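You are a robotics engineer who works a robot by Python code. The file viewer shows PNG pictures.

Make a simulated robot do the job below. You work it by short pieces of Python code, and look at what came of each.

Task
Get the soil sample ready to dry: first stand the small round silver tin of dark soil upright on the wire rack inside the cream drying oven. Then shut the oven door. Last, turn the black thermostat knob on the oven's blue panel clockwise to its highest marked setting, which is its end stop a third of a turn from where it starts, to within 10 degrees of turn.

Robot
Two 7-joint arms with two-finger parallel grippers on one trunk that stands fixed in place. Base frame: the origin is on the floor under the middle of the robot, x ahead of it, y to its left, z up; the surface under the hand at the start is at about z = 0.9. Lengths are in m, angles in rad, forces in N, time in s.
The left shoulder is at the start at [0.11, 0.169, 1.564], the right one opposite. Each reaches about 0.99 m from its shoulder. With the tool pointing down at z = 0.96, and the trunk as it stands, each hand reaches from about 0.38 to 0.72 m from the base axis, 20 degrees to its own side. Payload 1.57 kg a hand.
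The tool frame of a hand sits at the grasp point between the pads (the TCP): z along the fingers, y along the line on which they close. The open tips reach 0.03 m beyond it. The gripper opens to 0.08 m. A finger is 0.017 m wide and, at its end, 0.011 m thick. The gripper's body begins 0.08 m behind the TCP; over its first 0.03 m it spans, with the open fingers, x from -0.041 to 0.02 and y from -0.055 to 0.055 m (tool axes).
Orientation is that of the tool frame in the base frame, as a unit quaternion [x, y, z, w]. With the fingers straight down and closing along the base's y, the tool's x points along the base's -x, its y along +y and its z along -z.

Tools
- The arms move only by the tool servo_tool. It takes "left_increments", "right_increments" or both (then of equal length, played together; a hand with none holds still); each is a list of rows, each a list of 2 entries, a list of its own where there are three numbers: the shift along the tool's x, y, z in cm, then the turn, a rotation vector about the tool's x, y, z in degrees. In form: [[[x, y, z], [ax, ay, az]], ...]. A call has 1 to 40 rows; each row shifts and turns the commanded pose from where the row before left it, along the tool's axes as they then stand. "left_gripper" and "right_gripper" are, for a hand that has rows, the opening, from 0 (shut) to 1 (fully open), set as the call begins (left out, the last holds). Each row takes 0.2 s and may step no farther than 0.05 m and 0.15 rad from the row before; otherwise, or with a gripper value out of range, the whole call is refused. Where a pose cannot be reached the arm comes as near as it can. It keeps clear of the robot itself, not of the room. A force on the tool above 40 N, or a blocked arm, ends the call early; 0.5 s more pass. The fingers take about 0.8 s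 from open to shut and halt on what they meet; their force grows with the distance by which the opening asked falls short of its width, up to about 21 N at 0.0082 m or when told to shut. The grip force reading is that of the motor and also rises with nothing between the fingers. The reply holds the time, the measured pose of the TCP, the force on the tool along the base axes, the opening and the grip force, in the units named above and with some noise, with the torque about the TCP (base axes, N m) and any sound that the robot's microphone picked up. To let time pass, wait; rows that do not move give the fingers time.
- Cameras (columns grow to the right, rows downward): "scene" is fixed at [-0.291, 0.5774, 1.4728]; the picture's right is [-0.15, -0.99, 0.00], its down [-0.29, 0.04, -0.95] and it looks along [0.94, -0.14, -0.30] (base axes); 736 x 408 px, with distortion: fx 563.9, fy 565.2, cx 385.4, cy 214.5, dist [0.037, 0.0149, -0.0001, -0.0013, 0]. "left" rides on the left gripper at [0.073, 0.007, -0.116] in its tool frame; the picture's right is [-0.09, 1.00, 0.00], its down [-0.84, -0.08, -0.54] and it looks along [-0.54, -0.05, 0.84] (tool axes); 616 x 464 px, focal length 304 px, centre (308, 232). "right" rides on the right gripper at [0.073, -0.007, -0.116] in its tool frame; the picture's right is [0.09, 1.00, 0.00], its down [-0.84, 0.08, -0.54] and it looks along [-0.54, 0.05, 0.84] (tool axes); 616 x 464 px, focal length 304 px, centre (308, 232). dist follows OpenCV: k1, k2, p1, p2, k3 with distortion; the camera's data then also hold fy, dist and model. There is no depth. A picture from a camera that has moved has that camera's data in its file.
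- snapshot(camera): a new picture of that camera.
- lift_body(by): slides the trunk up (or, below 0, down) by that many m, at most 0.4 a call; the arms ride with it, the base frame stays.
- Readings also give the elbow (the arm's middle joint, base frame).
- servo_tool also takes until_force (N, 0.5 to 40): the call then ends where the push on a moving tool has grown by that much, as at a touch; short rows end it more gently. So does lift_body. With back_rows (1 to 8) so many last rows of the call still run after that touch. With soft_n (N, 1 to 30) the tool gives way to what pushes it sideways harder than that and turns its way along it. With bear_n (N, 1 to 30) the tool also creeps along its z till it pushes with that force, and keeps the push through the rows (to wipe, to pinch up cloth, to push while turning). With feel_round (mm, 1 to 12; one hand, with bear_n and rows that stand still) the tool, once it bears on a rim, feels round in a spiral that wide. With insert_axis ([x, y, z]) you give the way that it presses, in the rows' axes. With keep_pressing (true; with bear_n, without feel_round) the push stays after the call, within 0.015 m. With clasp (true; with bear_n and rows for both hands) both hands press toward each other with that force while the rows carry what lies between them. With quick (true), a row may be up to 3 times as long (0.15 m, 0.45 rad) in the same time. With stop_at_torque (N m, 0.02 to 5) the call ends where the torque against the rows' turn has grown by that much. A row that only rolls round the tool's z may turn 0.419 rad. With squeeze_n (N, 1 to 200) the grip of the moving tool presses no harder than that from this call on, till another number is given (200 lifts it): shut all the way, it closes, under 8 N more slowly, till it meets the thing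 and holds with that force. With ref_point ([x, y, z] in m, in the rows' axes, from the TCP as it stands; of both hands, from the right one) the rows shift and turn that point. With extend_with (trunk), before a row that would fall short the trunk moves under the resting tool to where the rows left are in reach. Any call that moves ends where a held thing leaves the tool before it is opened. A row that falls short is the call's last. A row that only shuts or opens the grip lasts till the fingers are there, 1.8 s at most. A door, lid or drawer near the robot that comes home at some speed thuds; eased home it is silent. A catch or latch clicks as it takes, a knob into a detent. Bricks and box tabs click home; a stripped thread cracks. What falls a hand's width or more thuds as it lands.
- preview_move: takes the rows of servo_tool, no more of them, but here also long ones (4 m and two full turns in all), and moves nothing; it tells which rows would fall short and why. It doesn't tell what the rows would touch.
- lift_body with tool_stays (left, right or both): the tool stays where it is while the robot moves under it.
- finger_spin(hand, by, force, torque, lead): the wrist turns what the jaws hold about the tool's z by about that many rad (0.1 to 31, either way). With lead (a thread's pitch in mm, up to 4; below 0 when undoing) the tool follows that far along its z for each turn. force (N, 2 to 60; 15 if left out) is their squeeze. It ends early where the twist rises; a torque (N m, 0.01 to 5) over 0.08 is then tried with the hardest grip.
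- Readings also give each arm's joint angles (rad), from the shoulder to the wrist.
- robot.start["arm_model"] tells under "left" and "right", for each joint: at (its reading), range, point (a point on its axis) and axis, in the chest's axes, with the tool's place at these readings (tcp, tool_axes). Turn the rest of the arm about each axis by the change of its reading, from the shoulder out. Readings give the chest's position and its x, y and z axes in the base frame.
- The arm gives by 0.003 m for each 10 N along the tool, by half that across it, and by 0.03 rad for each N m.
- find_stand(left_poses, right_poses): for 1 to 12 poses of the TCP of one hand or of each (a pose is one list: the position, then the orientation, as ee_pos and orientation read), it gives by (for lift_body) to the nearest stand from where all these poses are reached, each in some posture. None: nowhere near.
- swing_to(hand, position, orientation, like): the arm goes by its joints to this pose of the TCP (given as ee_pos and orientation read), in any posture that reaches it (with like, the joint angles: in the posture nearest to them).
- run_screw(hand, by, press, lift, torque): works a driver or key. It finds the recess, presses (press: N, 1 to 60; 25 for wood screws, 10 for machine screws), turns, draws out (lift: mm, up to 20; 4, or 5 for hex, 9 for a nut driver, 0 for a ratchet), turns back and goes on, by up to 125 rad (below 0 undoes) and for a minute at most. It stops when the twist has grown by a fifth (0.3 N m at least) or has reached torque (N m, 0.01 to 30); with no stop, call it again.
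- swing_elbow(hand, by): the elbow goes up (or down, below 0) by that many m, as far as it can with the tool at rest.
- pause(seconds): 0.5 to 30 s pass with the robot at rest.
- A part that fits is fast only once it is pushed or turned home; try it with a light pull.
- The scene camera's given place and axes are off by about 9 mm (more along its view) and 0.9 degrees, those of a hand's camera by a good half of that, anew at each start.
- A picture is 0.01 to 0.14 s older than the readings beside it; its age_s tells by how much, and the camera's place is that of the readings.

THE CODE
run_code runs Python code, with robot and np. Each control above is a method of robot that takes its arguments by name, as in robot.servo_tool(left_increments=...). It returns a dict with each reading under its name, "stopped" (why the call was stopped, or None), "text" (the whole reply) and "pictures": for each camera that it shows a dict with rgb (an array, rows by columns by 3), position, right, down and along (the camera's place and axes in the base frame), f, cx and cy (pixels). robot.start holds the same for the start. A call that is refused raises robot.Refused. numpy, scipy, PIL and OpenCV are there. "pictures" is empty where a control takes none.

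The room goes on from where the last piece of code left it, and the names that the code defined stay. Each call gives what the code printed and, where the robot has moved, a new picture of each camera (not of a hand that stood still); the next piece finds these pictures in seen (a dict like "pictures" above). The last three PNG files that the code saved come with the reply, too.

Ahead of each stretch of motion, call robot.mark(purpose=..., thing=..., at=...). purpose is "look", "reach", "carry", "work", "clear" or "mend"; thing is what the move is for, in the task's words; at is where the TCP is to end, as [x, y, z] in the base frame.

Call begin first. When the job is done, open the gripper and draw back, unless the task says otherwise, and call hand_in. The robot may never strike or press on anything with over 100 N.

Request:
begin()

```text
The code runs in /workdir/runs/start0.
time_s: 0.0
left_ee_pos: [0.6534, 0.17, 1.3098]
left_orientation: [0.0, 1.0, -0.001, 0.0]
left_wrist_force: [-0.1, -0.2, 0.8]
left_wrist_torque: [-0.01, -0.01, 0.01]
left_finger_gap: 0.08
left_gripper_force: 0.1
left_joint angles: [0.834, 0.651, -0.513, 0.082, -2.77, 0.691, -2.798]
left_elbow: [0.467, 0.2346, 1.528]
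right_ee_pos: [0.6477, 0.0256, 1.3107]
right_orientation: [0.0, 1.0, 0.0, -0.001]
right_wrist_force: [0.0, -0.2, 0.0]
right_wrist_torque: [-0.02, -0.03, 0.0]
right_finger_gap: 0.08
right_gripper_force: 0.1
right_joint angles: [0.274, 0.635, -0.391, 0.07, 0.269, -0.693, 0.611]
right_elbow: [0.4862, -0.0839, 1.5273]
trunk travel left (down, up): [-0.878, 0.012]
chest position: [0.0053, 0.0005, 1.4789]
chest axes: [[1.0, 0.0004, -0.0035], [-0.0004, 1.0, -0.0006], [0.0035, 0.0006, 1.0]]
at 0 s; pictures: scene, right, left
```

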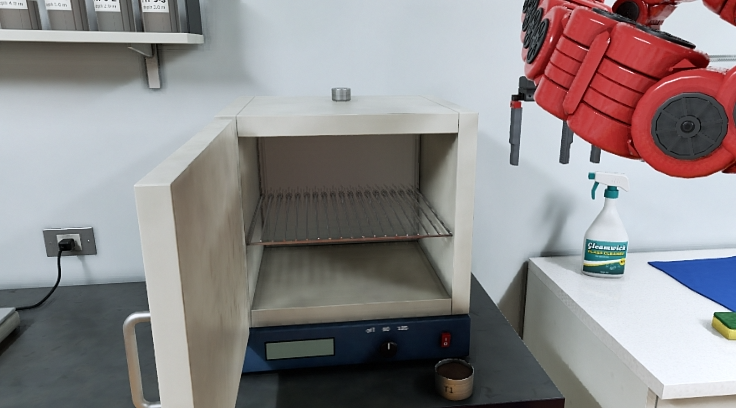

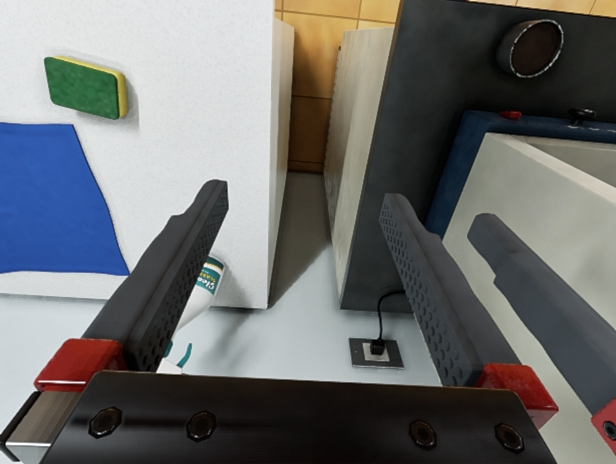

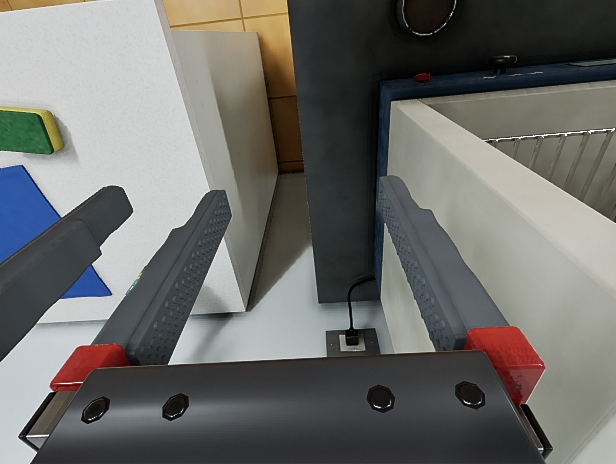

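```python
import json, pprint
from PIL import Image
st=robot.start
print(st.keys())
for k,v in st.items():
    if k not in('pictures','text'): print(k, v)
for k,p in st['pictures'].items():
    print(k,{a:b for a,b in p.items() if a!='rgb'})
    im=Image.fromarray(np.array(p['rgb']).astype('uint8'))
    im.resize((im.width*3,im.height*3),Image.LANCZOS).save(f's0_{k}.png')
```

```text
dict_keys(['stopped', 'text', 'time_s', 'left_ee_pos', 'left_orientation', 'left_wrist_force', 'left_wrist_torque', 'left_finger_gap', 'left_gripper_force', 'left_joint angles', 'left_elbow', 'right_ee_pos', 'right_orientation', 'right_wrist_force', 'right_wrist_torque', 'right_finger_gap', 'right_gripper_force', 'right_joint angles', 'right_elbow', 'trunk travel left (down, up)', 'chest position', 'chest axes', 'pictures', 'arm_model'])
stopped None
time_s 0.0
left_ee_pos [0.6534, 0.17, 1.3098]
left_orientation [0.0, 1.0, -0.001, 0.0]
left_wrist_force [-0.1, -0.2, 0.8]
left_wrist_torque [-0.01, -0.01, 0.01]
left_finger_gap 0.08
left_gripper_force 0.1
left_joint angles [0.834, 0.651, -0.513, 0.082, -2.77, 0.691, -2.798]
left_elbow [0.467, 0.2346, 1.528]
right_ee_pos [0.6477, 0.0256, 1.3107]
right_orientation [0.0, 1.0, 0.0, -0.001]
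right_wrist_force [0.0, -0.2, 0.0]
right_wrist_torque [-0.02, -0.03, 0.0]
right_finger_gap 0.08
right_gripper_force 0.1
right_joint angles [0.274, 0.635, -0.391, 0.07, 0.269, -0.693, 0.611]
right_elbow [0.4862, -0.0839, 1.5273]
trunk travel left (down, up) [-0.878, 0.012]
chest position [0.0053, 0.0005, 1.4789]
chest axes [[1.0, 0.0004, -0.0035], [-0.0004, 1.0, -0.0006], [0.0035, 0.0006, 1.0]]
arm_model {'left': {'at': [0.83374, 0.65083, -0.5126, 0.08221, -2.76966, 0.69063, -2.79776], 'range': [[-2.46091, 2.46091], [-0.41888, 0.64577], [-0.62832, 0.62832], [-0.29671, 0.64577], [-2.86234, 2.86234], [-0.68068, 0.68068], [-3.00197, 3.00197]], 'point': [[0.1046, 0.1685, 0.086], [0.1658, 0.2355, -0.0598], [0.2538, 0.2905, -0.0193], [0.4642, 0.233, 0.0516], [0.5116, 0.216, 0.0795], [0.6446, 0.1684, 0.0513], [0.645, 0.1684, -0.0087]], 'axis': [[-0.0035, -0.0006, 1.0], [2.2213, -2.0163, 0.0065], [-0.5074, -0.553, 1.8539], [-0.5916, -3.7437, -1.2786], [-0.8227, 0.2958, -0.4855], [1.0117, 2.8243, 0.0065], [-0.0063, 0.0, 1.0]], 'slides': [False, False, False, False, False, False, False], 'tcp': [0.6459, 0.1684, -0.1637], 'tool_axes': [[-1.0, 0.0001, -0.0063], [0.0001, 1.0, 0.0], [0.0063, 0.0, -1.0]]}, 'right': {'at': [0.27489, 0.636, -0.39078, 0.07051, 0.26913, -0.6929, 0.61121], 'range': [[-2.46091, 2.46091], [-0.41888, 0.64577], [-0.62832, 0.62832], [-0.29671, 0.64577], [-2.86234, 2.86234], [-0.68068, 0.68068], [-3.00197, 3.00197]], 'point': [[0.1046, -0.1703, 0.0858], [0.191, -0.1944, -0.0622], [0.2975, -0.2017, -0.0252], [0.4803, -0.0863, 0.052], [0.5214, -0.0574, 0.0802], [0.637, 0.0236, 0.0526], [0.6373, 0.0236, -0.0074]], 'axis': [[0.0035, 0.0006, -1.0], [-0.8142, -2.8874, -0.0045], [0.6429, -0.1784, -1.8854], [1.7856, -3.4548, 0.9357], [0.7127, 0.5013, 0.4908], [1.7228, -2.456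, 0.0068], [0.0053, 0.001, -1.0]], 'slides': [False, False, False, False, False, False, False], 'tcp': [0.6381, 0.0238, -0.1624], 'tool_axes': [[-1.0, -0.0004, -0.0053], [-0.0004, 1.0, 0.001], [0.0053, 0.001, -1.0]]}}
scene {'position': array([-0.291 ,  0.5774,  1.4728]), 'right': array([-0.1487, -0.9889,  0.    ]), 'down': array([-0.2933,  0.0441, -0.955 ]), 'along': array([ 0.9444, -0.142 , -0.2966]), 'f': 563.9, 'cx': 385.4, 'cy': 214.5, 'fy': 565.2, 'dist': array([ 0.037 ,  0.0149, -0.0001, -0.0013,  0.    ]), 'model': 'radial', 'age_s': 0.077}
right {'position': array([0.5735, 0.0176, 1.4269]), 'right': array([-9.260e-02,  9.957e-01, -4.000e-04]), 'down': array([0.8373, 0.0781, 0.5412]), 'along': array([ 0.5388,  0.0498, -0.8409]), 'f': 303.8, 'cx': 308.0, 'cy': 232.0, 'age_s': 0.026}
left {'position': array([0.5809, 0.1776, 1.4282]), 'right': array([ 9.170e-02,  9.958e-01, -1.000e-04]), 'down': array([ 0.8365, -0.077 ,  0.5426]), 'along': array([ 0.5402, -0.0498, -0.8401]), 'f': 303.8, 'cx': 308.0, 'cy': 232.0, 'age_s': 0.039}
at 0 s; pictures: s0_right.png, s0_left.png
```

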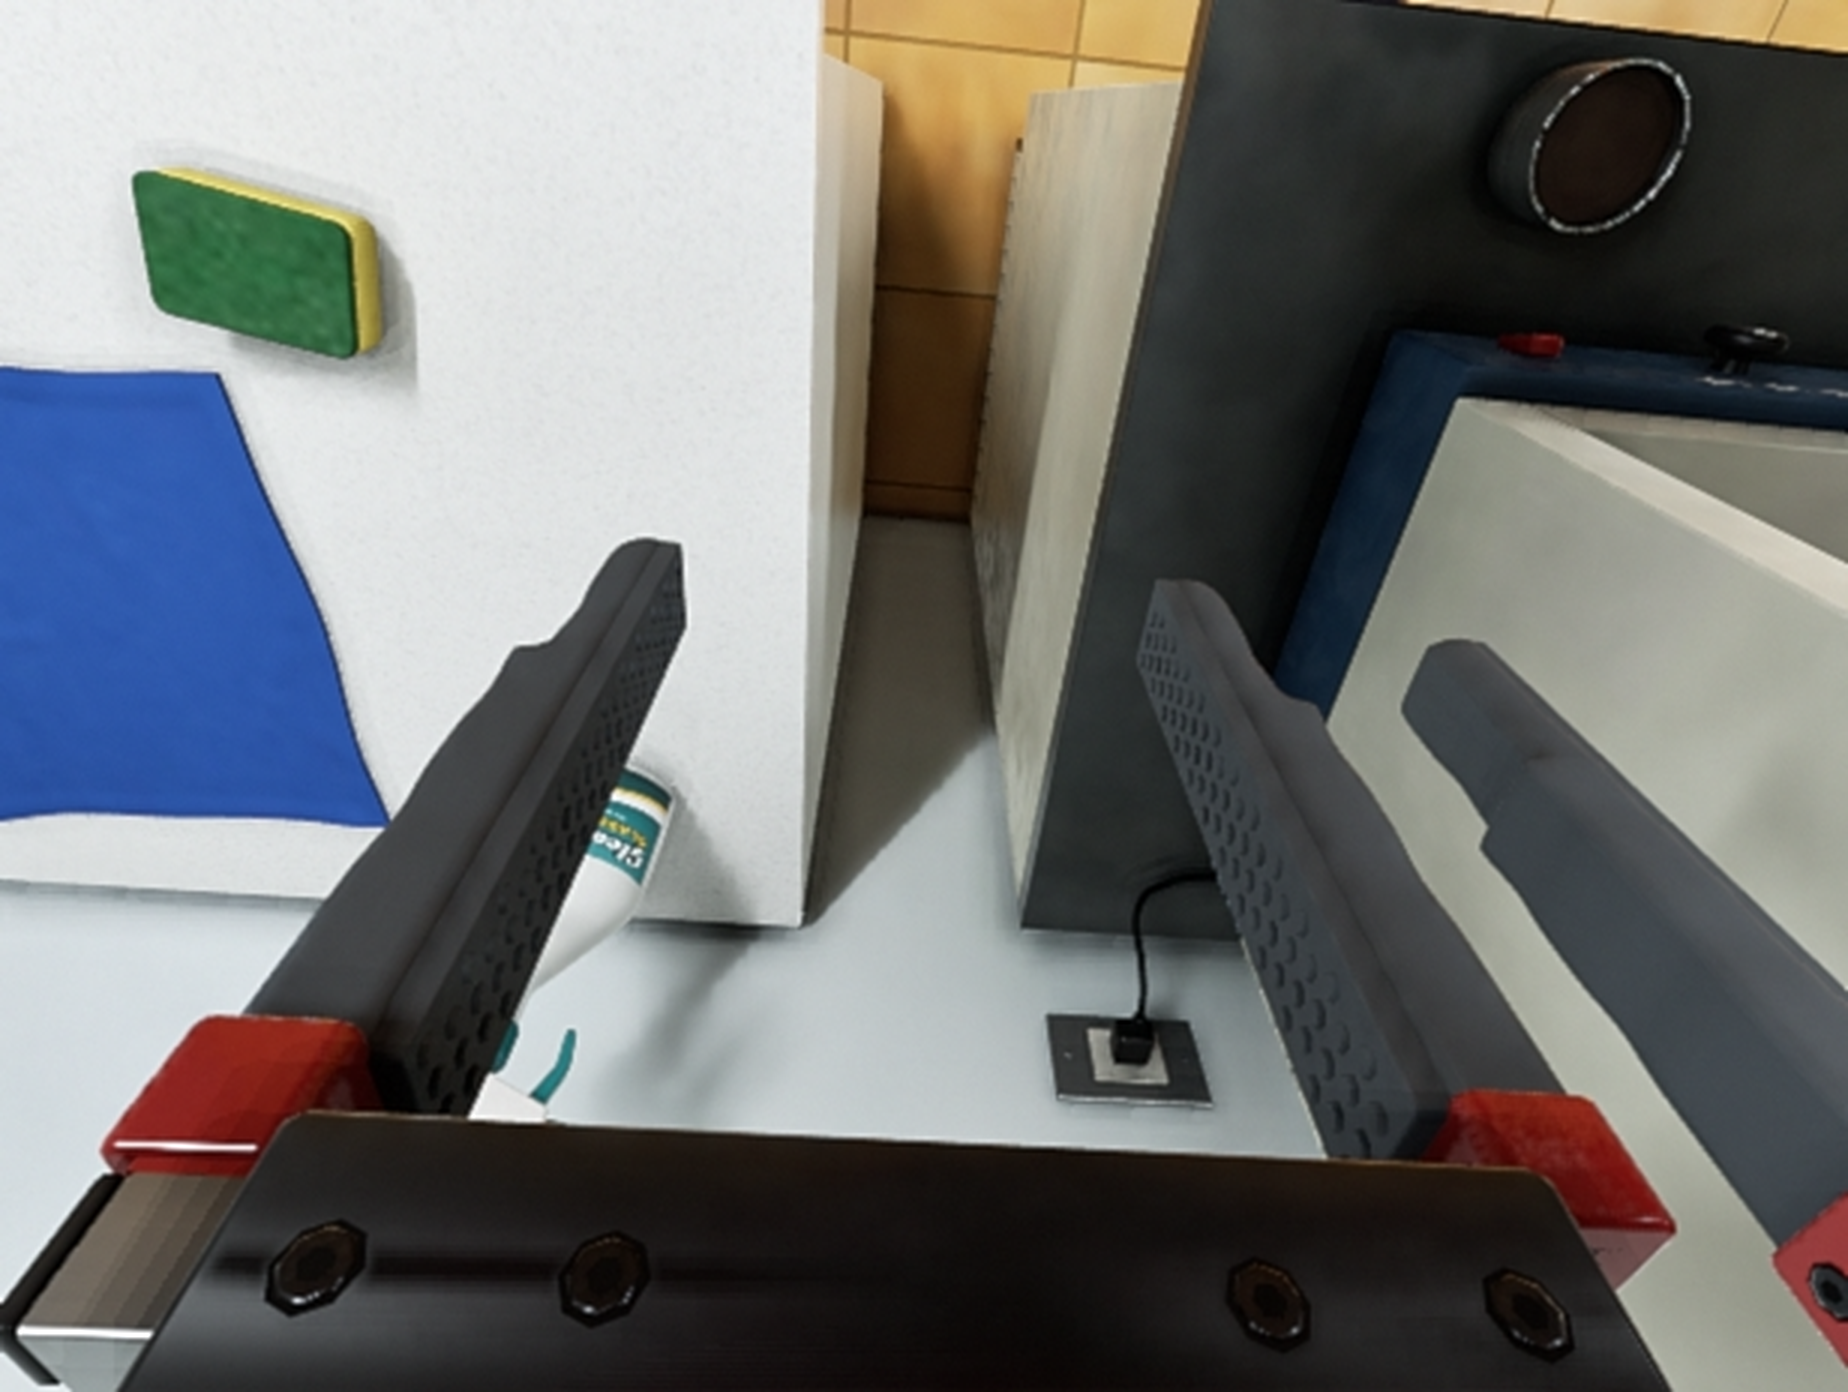

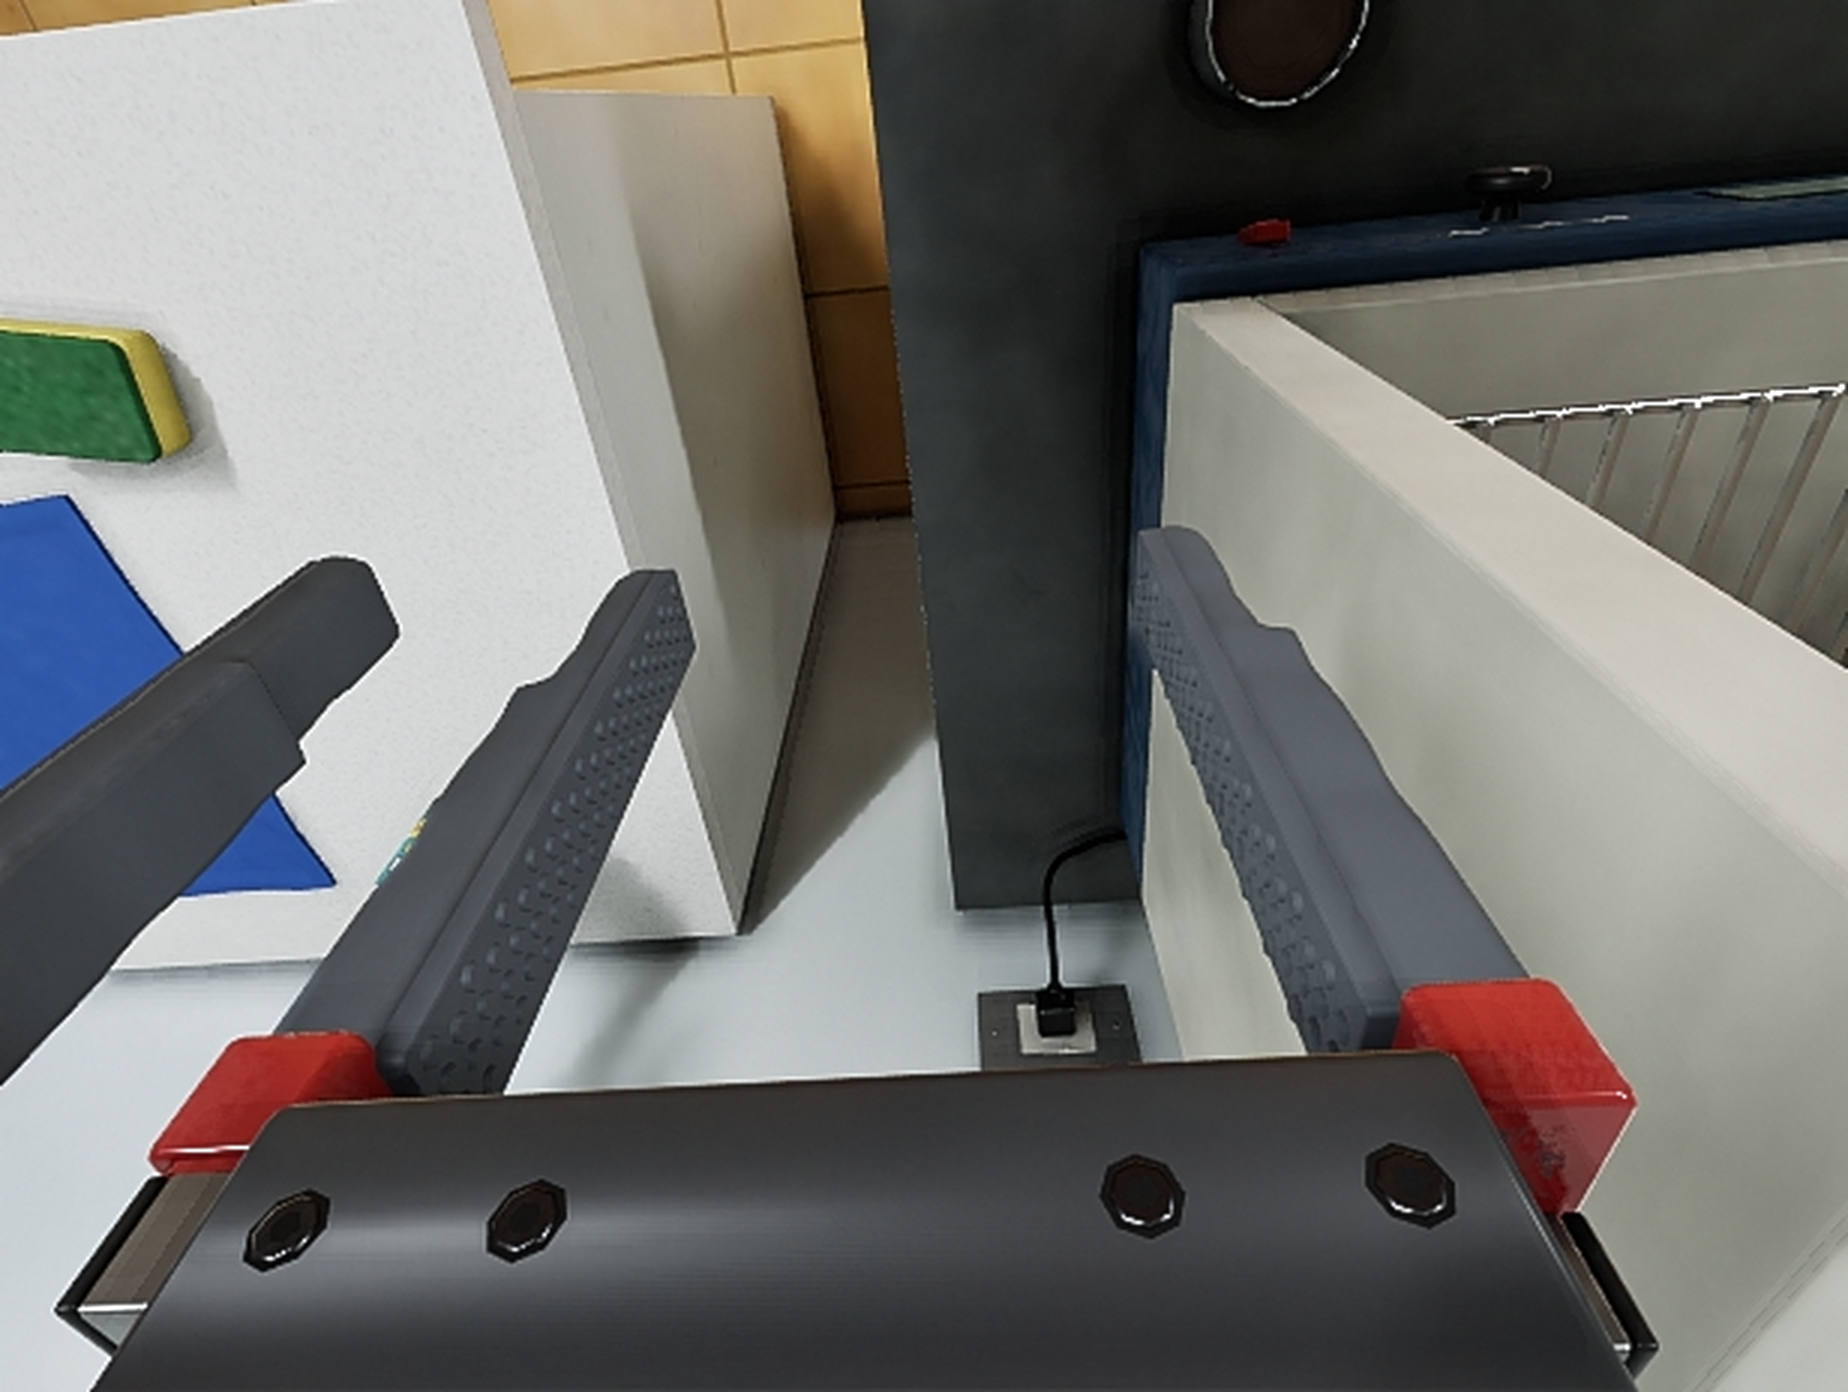

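View /workdir/runs/start0/s0_scene.png

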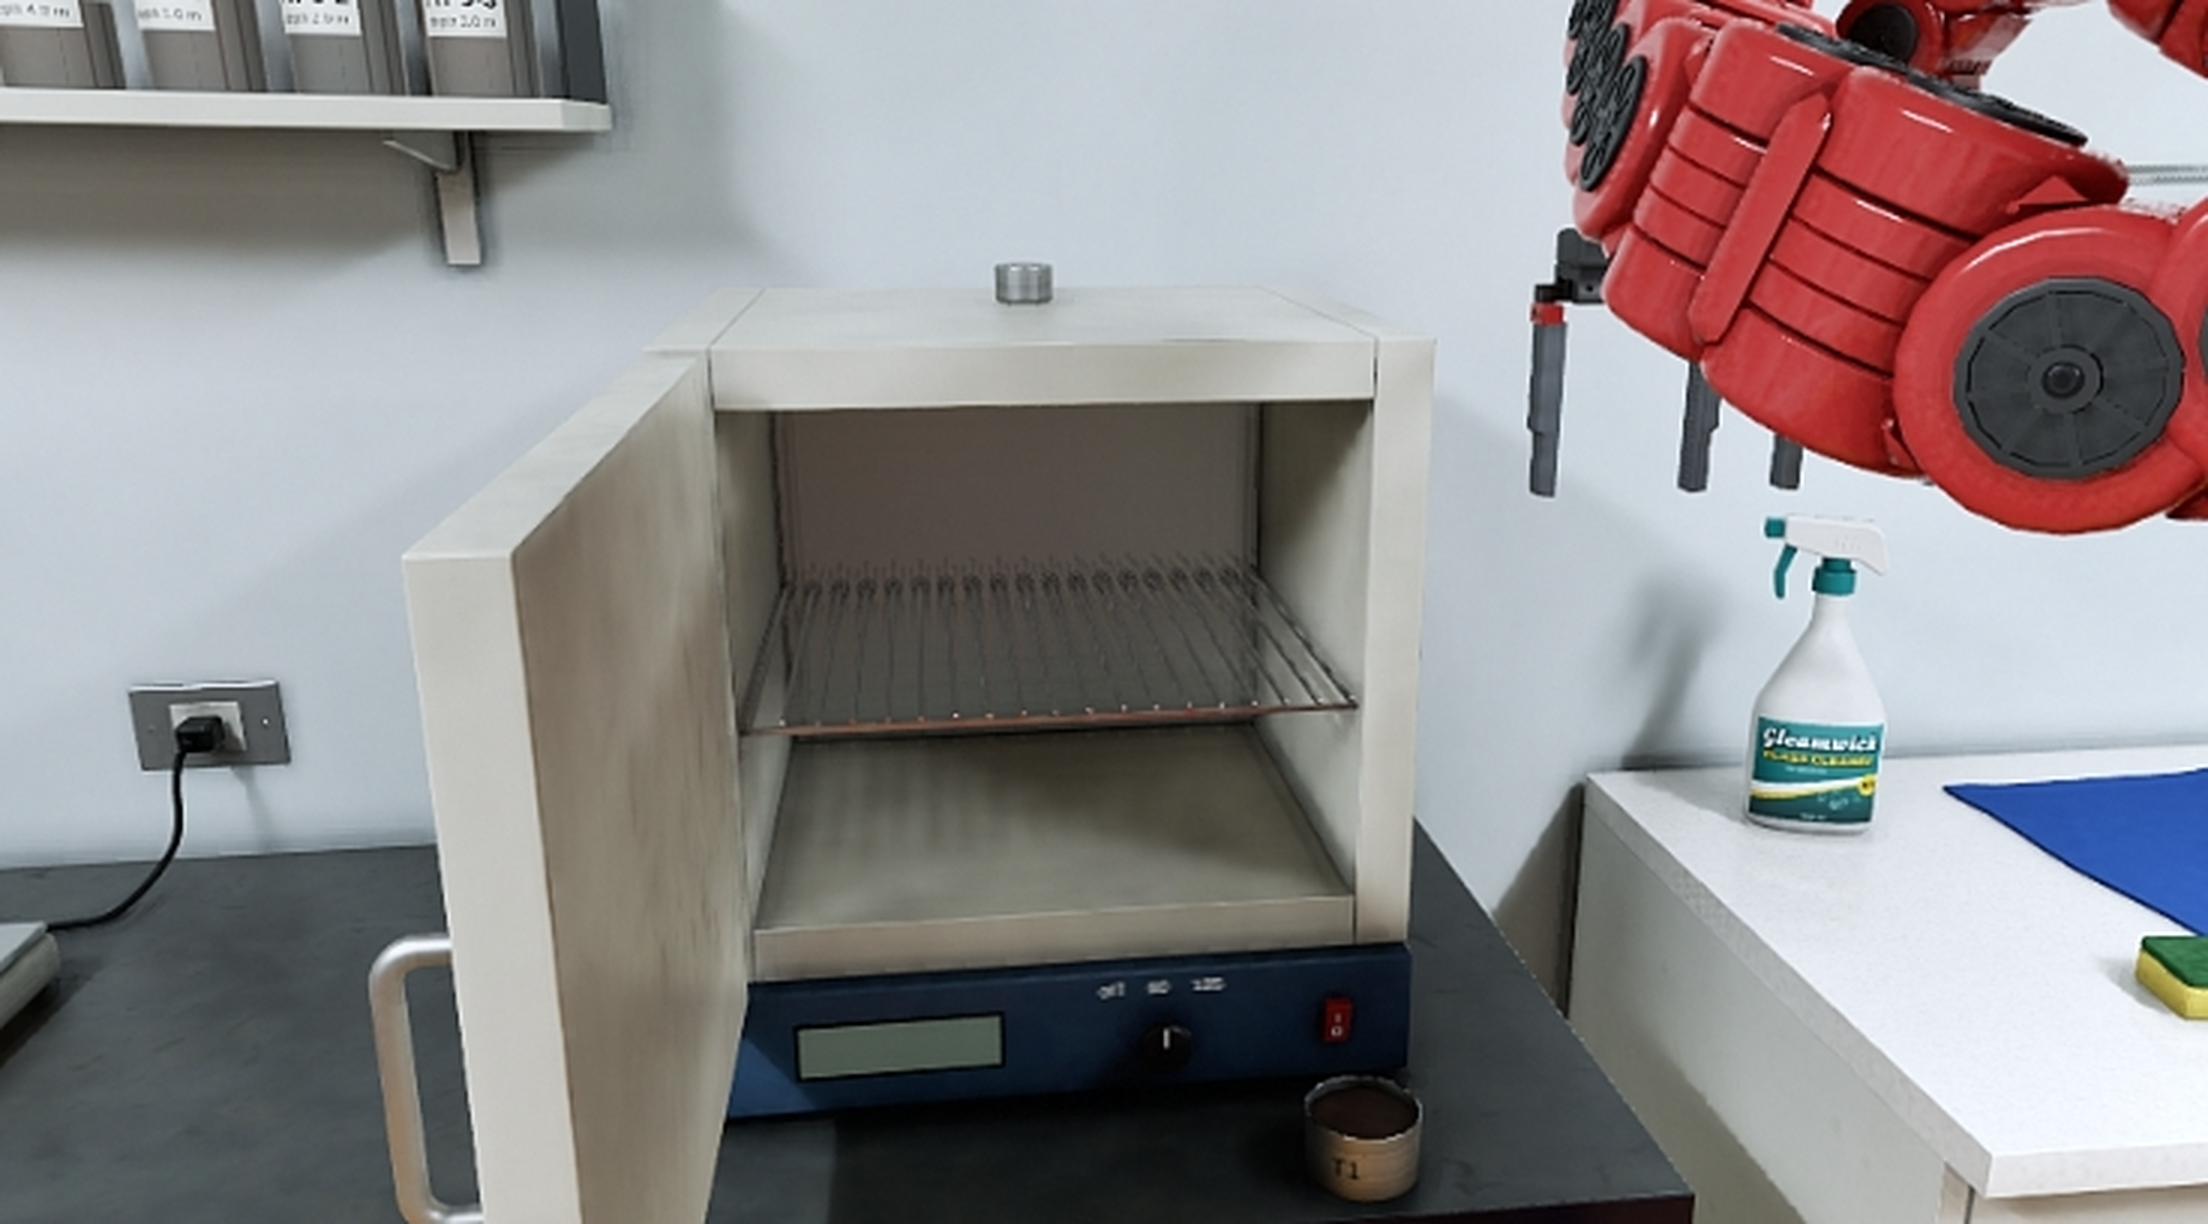

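```python
import cv2
from scipy.spatial.transform import Rotation as Rot, Slerp
np.set_printoptions(precision=4,suppress=True,linewidth=150)
def camR(p): return np.array([p['right'],p['down'],p['along']]).T
def ray(p,u,v):
    K=np.array([[p['f'],0,p['cx']],[0,p.get('fy',p['f']),p['cy']],[0,0,1]])
    d=np.array(p.get('dist',np.zeros(5)),float)
    n=cv2.undistortPoints(np.array([[[u,v]]],float),K,d)[0,0]
    r=camR(p)@np.array([n[0],n[1],1]); return np.array(p['position'],float), r/np.linalg.norm(r)
def proj(p,X):
    X=np.atleast_2d(np.array(X,float))
    K=np.array([[p['f'],0,p['cx']],[0,p.get('fy',p['f']),p['cy']],[0,0,1]])
    d=np.array(p.get('dist',np.zeros(5)),float)
    Xc=(X-np.array(p['position']))@camR(p)
    return cv2.projectPoints(Xc,np.zeros(3),np.zeros(3),K,d)[0][:,0]
def tri(obs):
    A=np.zeros((3,3));b=np.zeros(3)
    for p,u,v in obs:
        o,r=ray(p,u,v);M=np.eye(3)-np.outer(r,r);A+=M;b+=M@o
    X=np.linalg.solve(A,b)
    return X,[ (proj(p,X)[0]-[u,v]).round(1).tolist() for p,u,v in obs]
def onplane(p,u,v,ax,val):
    o,r=ray(p,u,v);t=(val-o[ax])/r[ax];return o+t*r
S0,R0,L0=[st['pictures'][k] for k in('scene','right','left')]
def o3(p,u,v): return (p,(u+.5)/3-.5,(v+.5)/3-.5)
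feats={'tin':[o3(S0,1363,1107),o3(R0,1610,146)],
'knob':[o3(S0,1167,1046),o3(R0,1747,338),o3(L0,1508,176)],
'switch':[o3(S0,1336,1020),o3(R0,1533,345),o3(L0,1265,232)],
'creamBR':[o3(S0,1408,941),o3(R0,1459,400),o3(L0,1174,304)],
'blueBR':[o3(S0,1408,1068),o3(R0,1393,335),o3(L0,1142,243)],
'creamInnerBR':[o3(S0,1355,944),o3(R0,1525,404),o3(L0,1255,297)],
'whitecorner':[o3(S0,1588,775),o3(R0,803,925),o3(L0,738,934)],
}
for k,o in feats.items(): print(k,*tri(o))
def crop(p,box,s,name,gamma=1.0):
    a=np.array(p['rgb']).astype(float)/255
    im=Image.fromarray((255*a**gamma).astype('uint8')).crop(box)
    im.resize((im.width*s,im.height*s),Image.BICUBIC).save(name)
crop(S0,(340,300,500,408),10,'c1.png',0.6)
crop(R0,(456,0,616,160),8,'c2.png',0.6)
crop(L0,(370,0,616,120),7,'c3.png',0.6)
```

```text
tin [0.554  0.3341 0.9232] [[-3.4, -2.5], [-3.7, -3.5]]
knob [0.6297 0.4423 0.9322] [[-5.1, -4.1], [-2.5, -2.2], [-4.9, -2.1]]
switch [0.6429 0.3325 0.9327] [[-5.4, -3.7], [-3.5, -2.5], [-3.4, -2.4]]
creamBR [0.6642 0.2811 0.9733] [[-5.6, -3.6], [-3.9, -3.1], [-3.3, -2.3]]
blueBR [0.6498 0.2818 0.8886] [[-5.6, -3.1], [-2.4, -3.3], [-3.4, -0.9]]
creamInnerBR [0.664  0.316  0.9737] [[-5.4, -3.5], [-2.6, -2.2], [-4.7, -2.6]]
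whitecorner [ 1.1536 -0.0413  0.8796] [[-5.9, -3.3], [-3.6, -3.0], [-2.0, -1.9]]
at 0 s; pictures: c1.png, c2.png, c3.png
```

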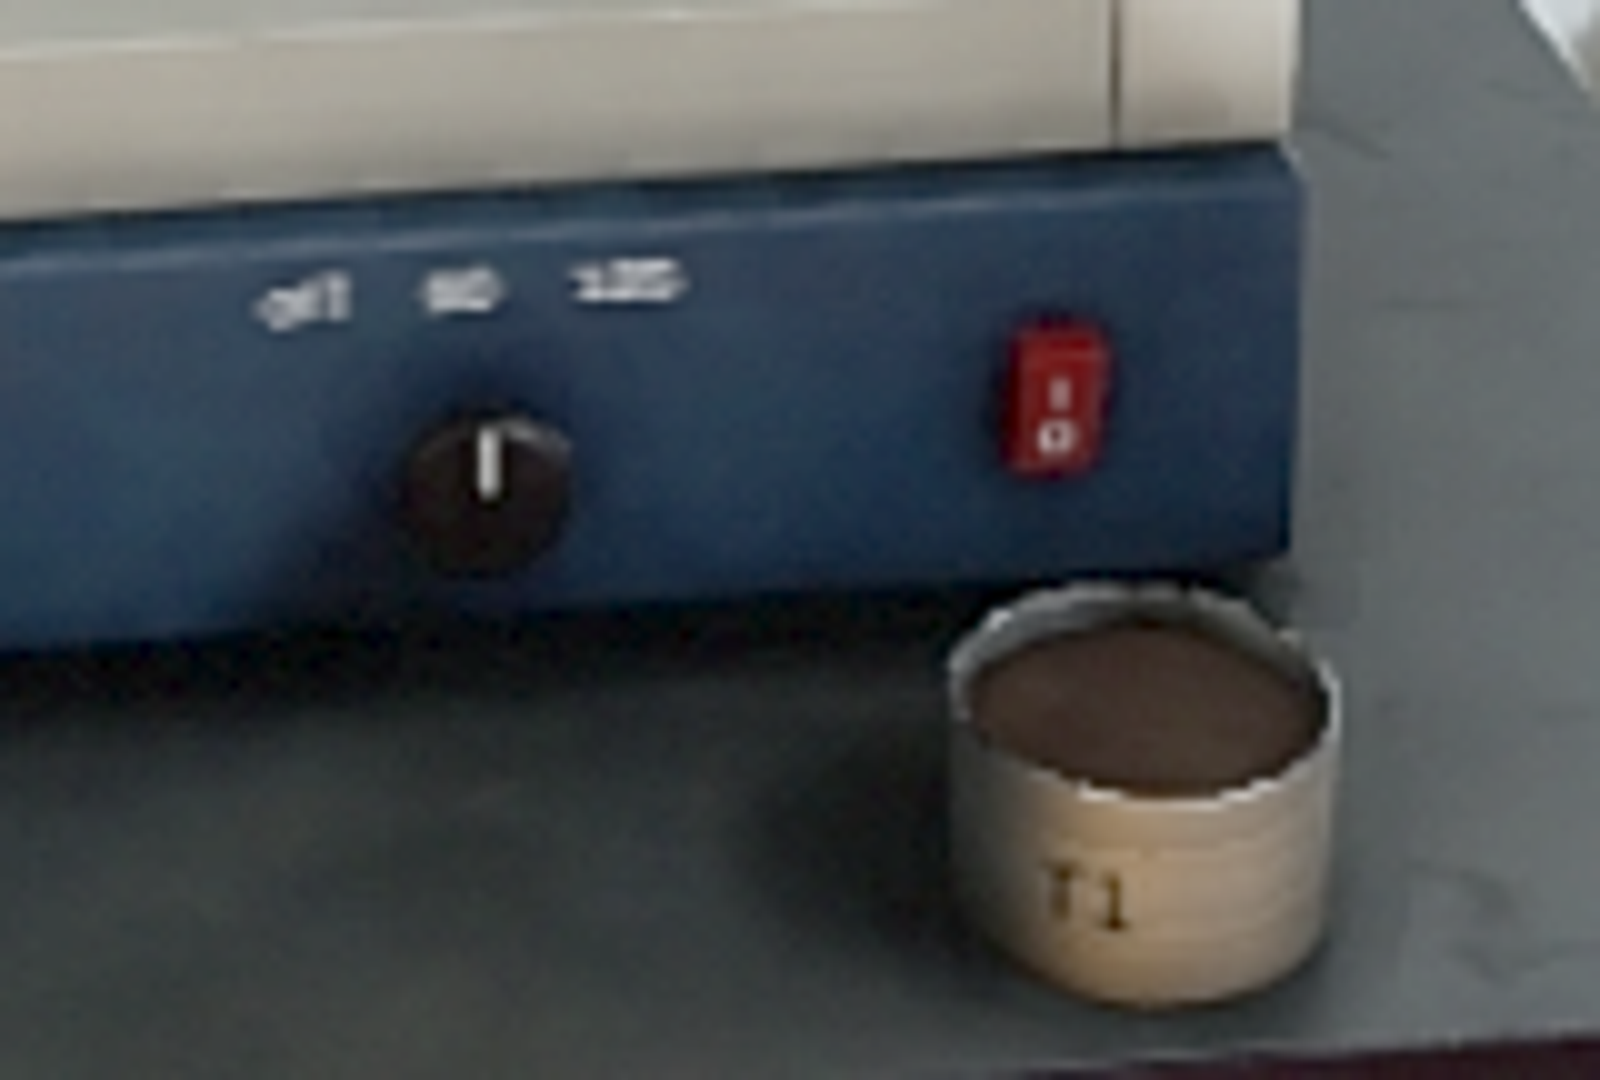

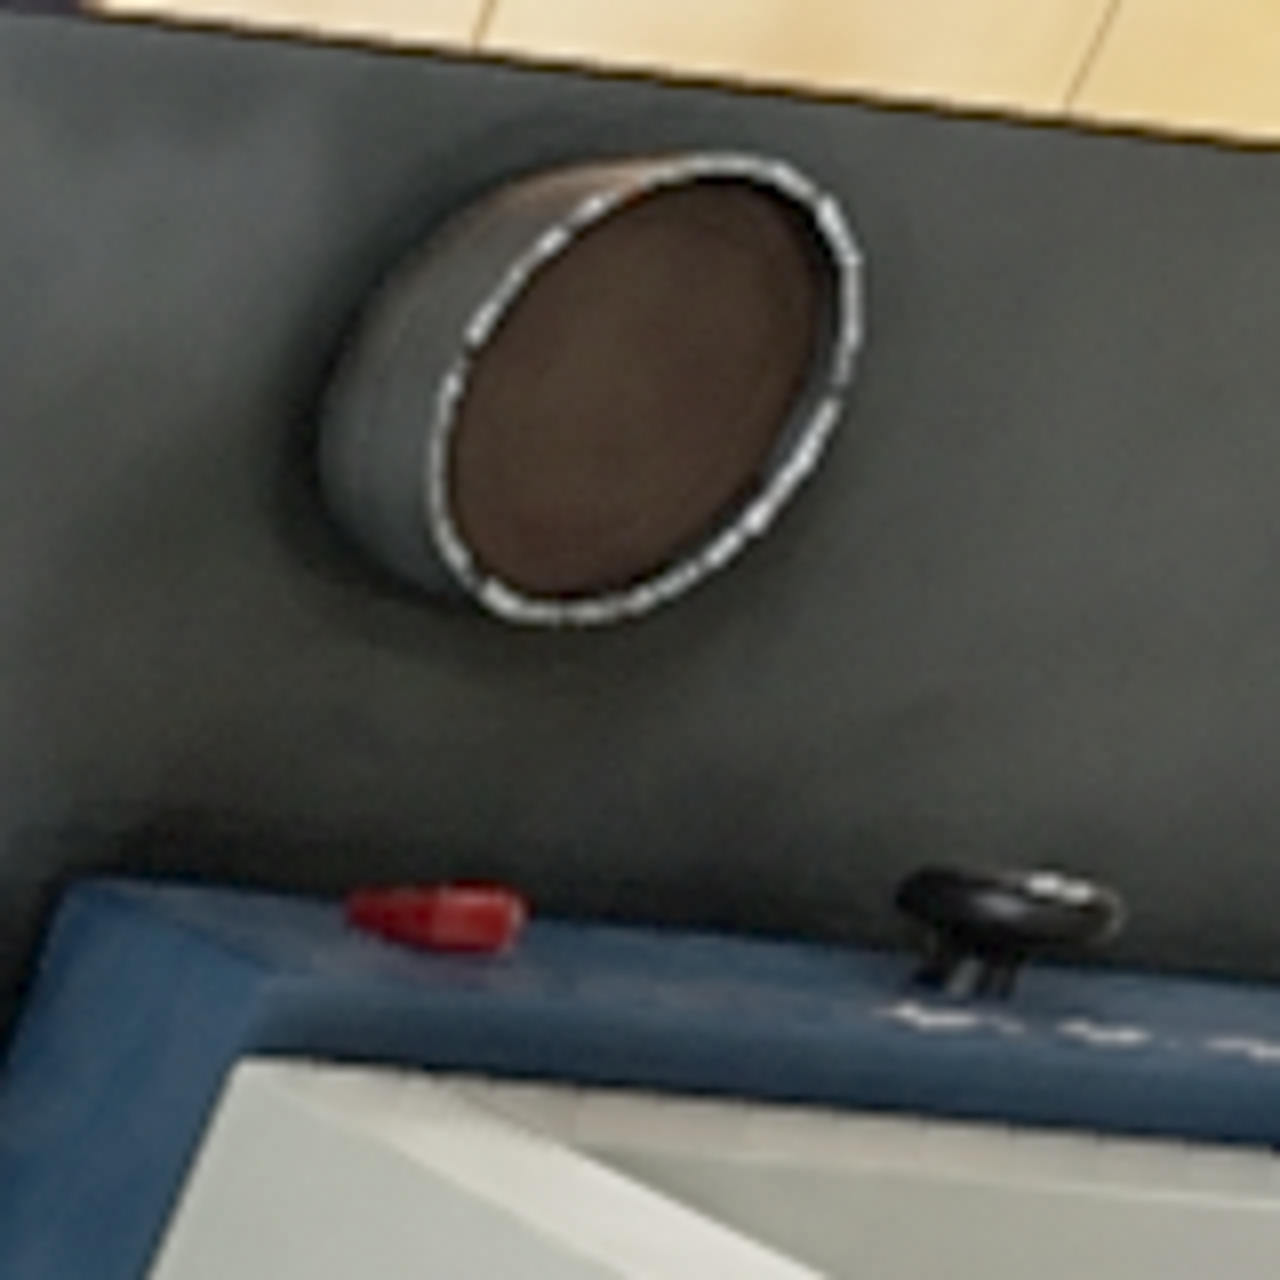

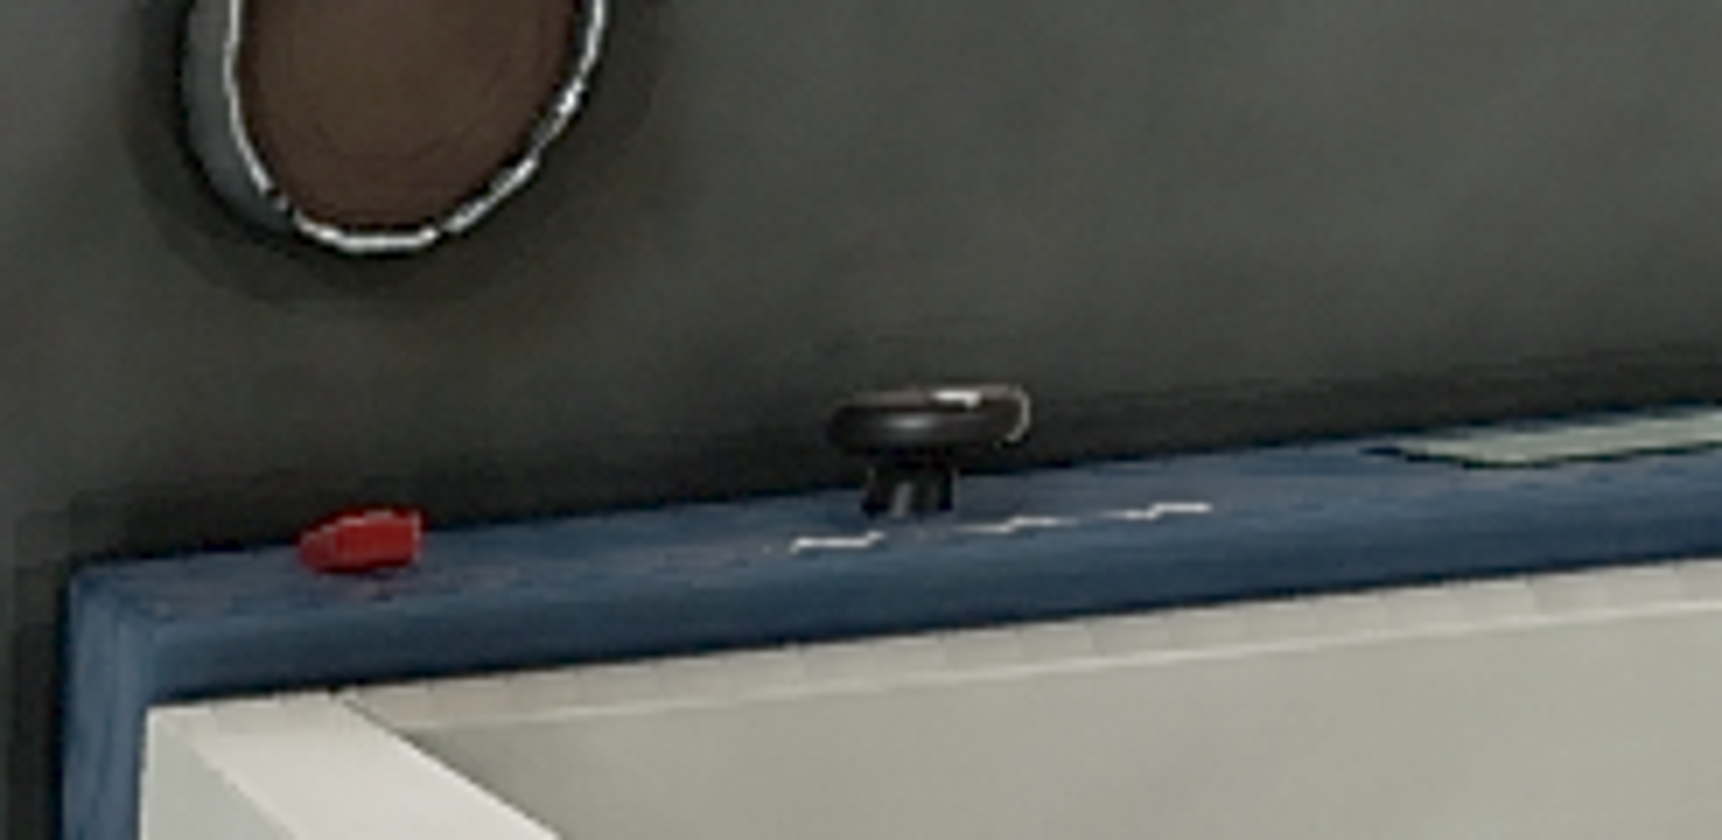

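```python
crop(S0,(490,60,630,180),10,'c1.png',0.8)
crop(S0,(110,90,290,250),8,'c2.png',1.0)
crop(S0,(380,80,500,260),7,'c3.png',1.0)
tips=[[0.6534,0.2155,1.2798],[0.6534,0.1245,1.2798],[0.6477,0.0711,1.2807],[0.6477,-0.0199,1.2807]]
print(proj(S0,tips));print(proj(L0,tips));print(proj(R0,tips))
```

```text
[[508.1202 153.0232]
 [556.9462 151.4642]
 [586.7446 150.6397]
 [634.377  149.0544]]
[[391.2978 189.2407]
 [223.6667 203.1913]
 [124.3782 202.6778]
 [-32.8182 215.9943]]
[[634.3477 236.7234]
 [482.9677 224.2998]
 [393.237  208.4835]
 [224.715  194.4152]]
at 0 s; pictures: c1.png, c2.png, c3.png
```

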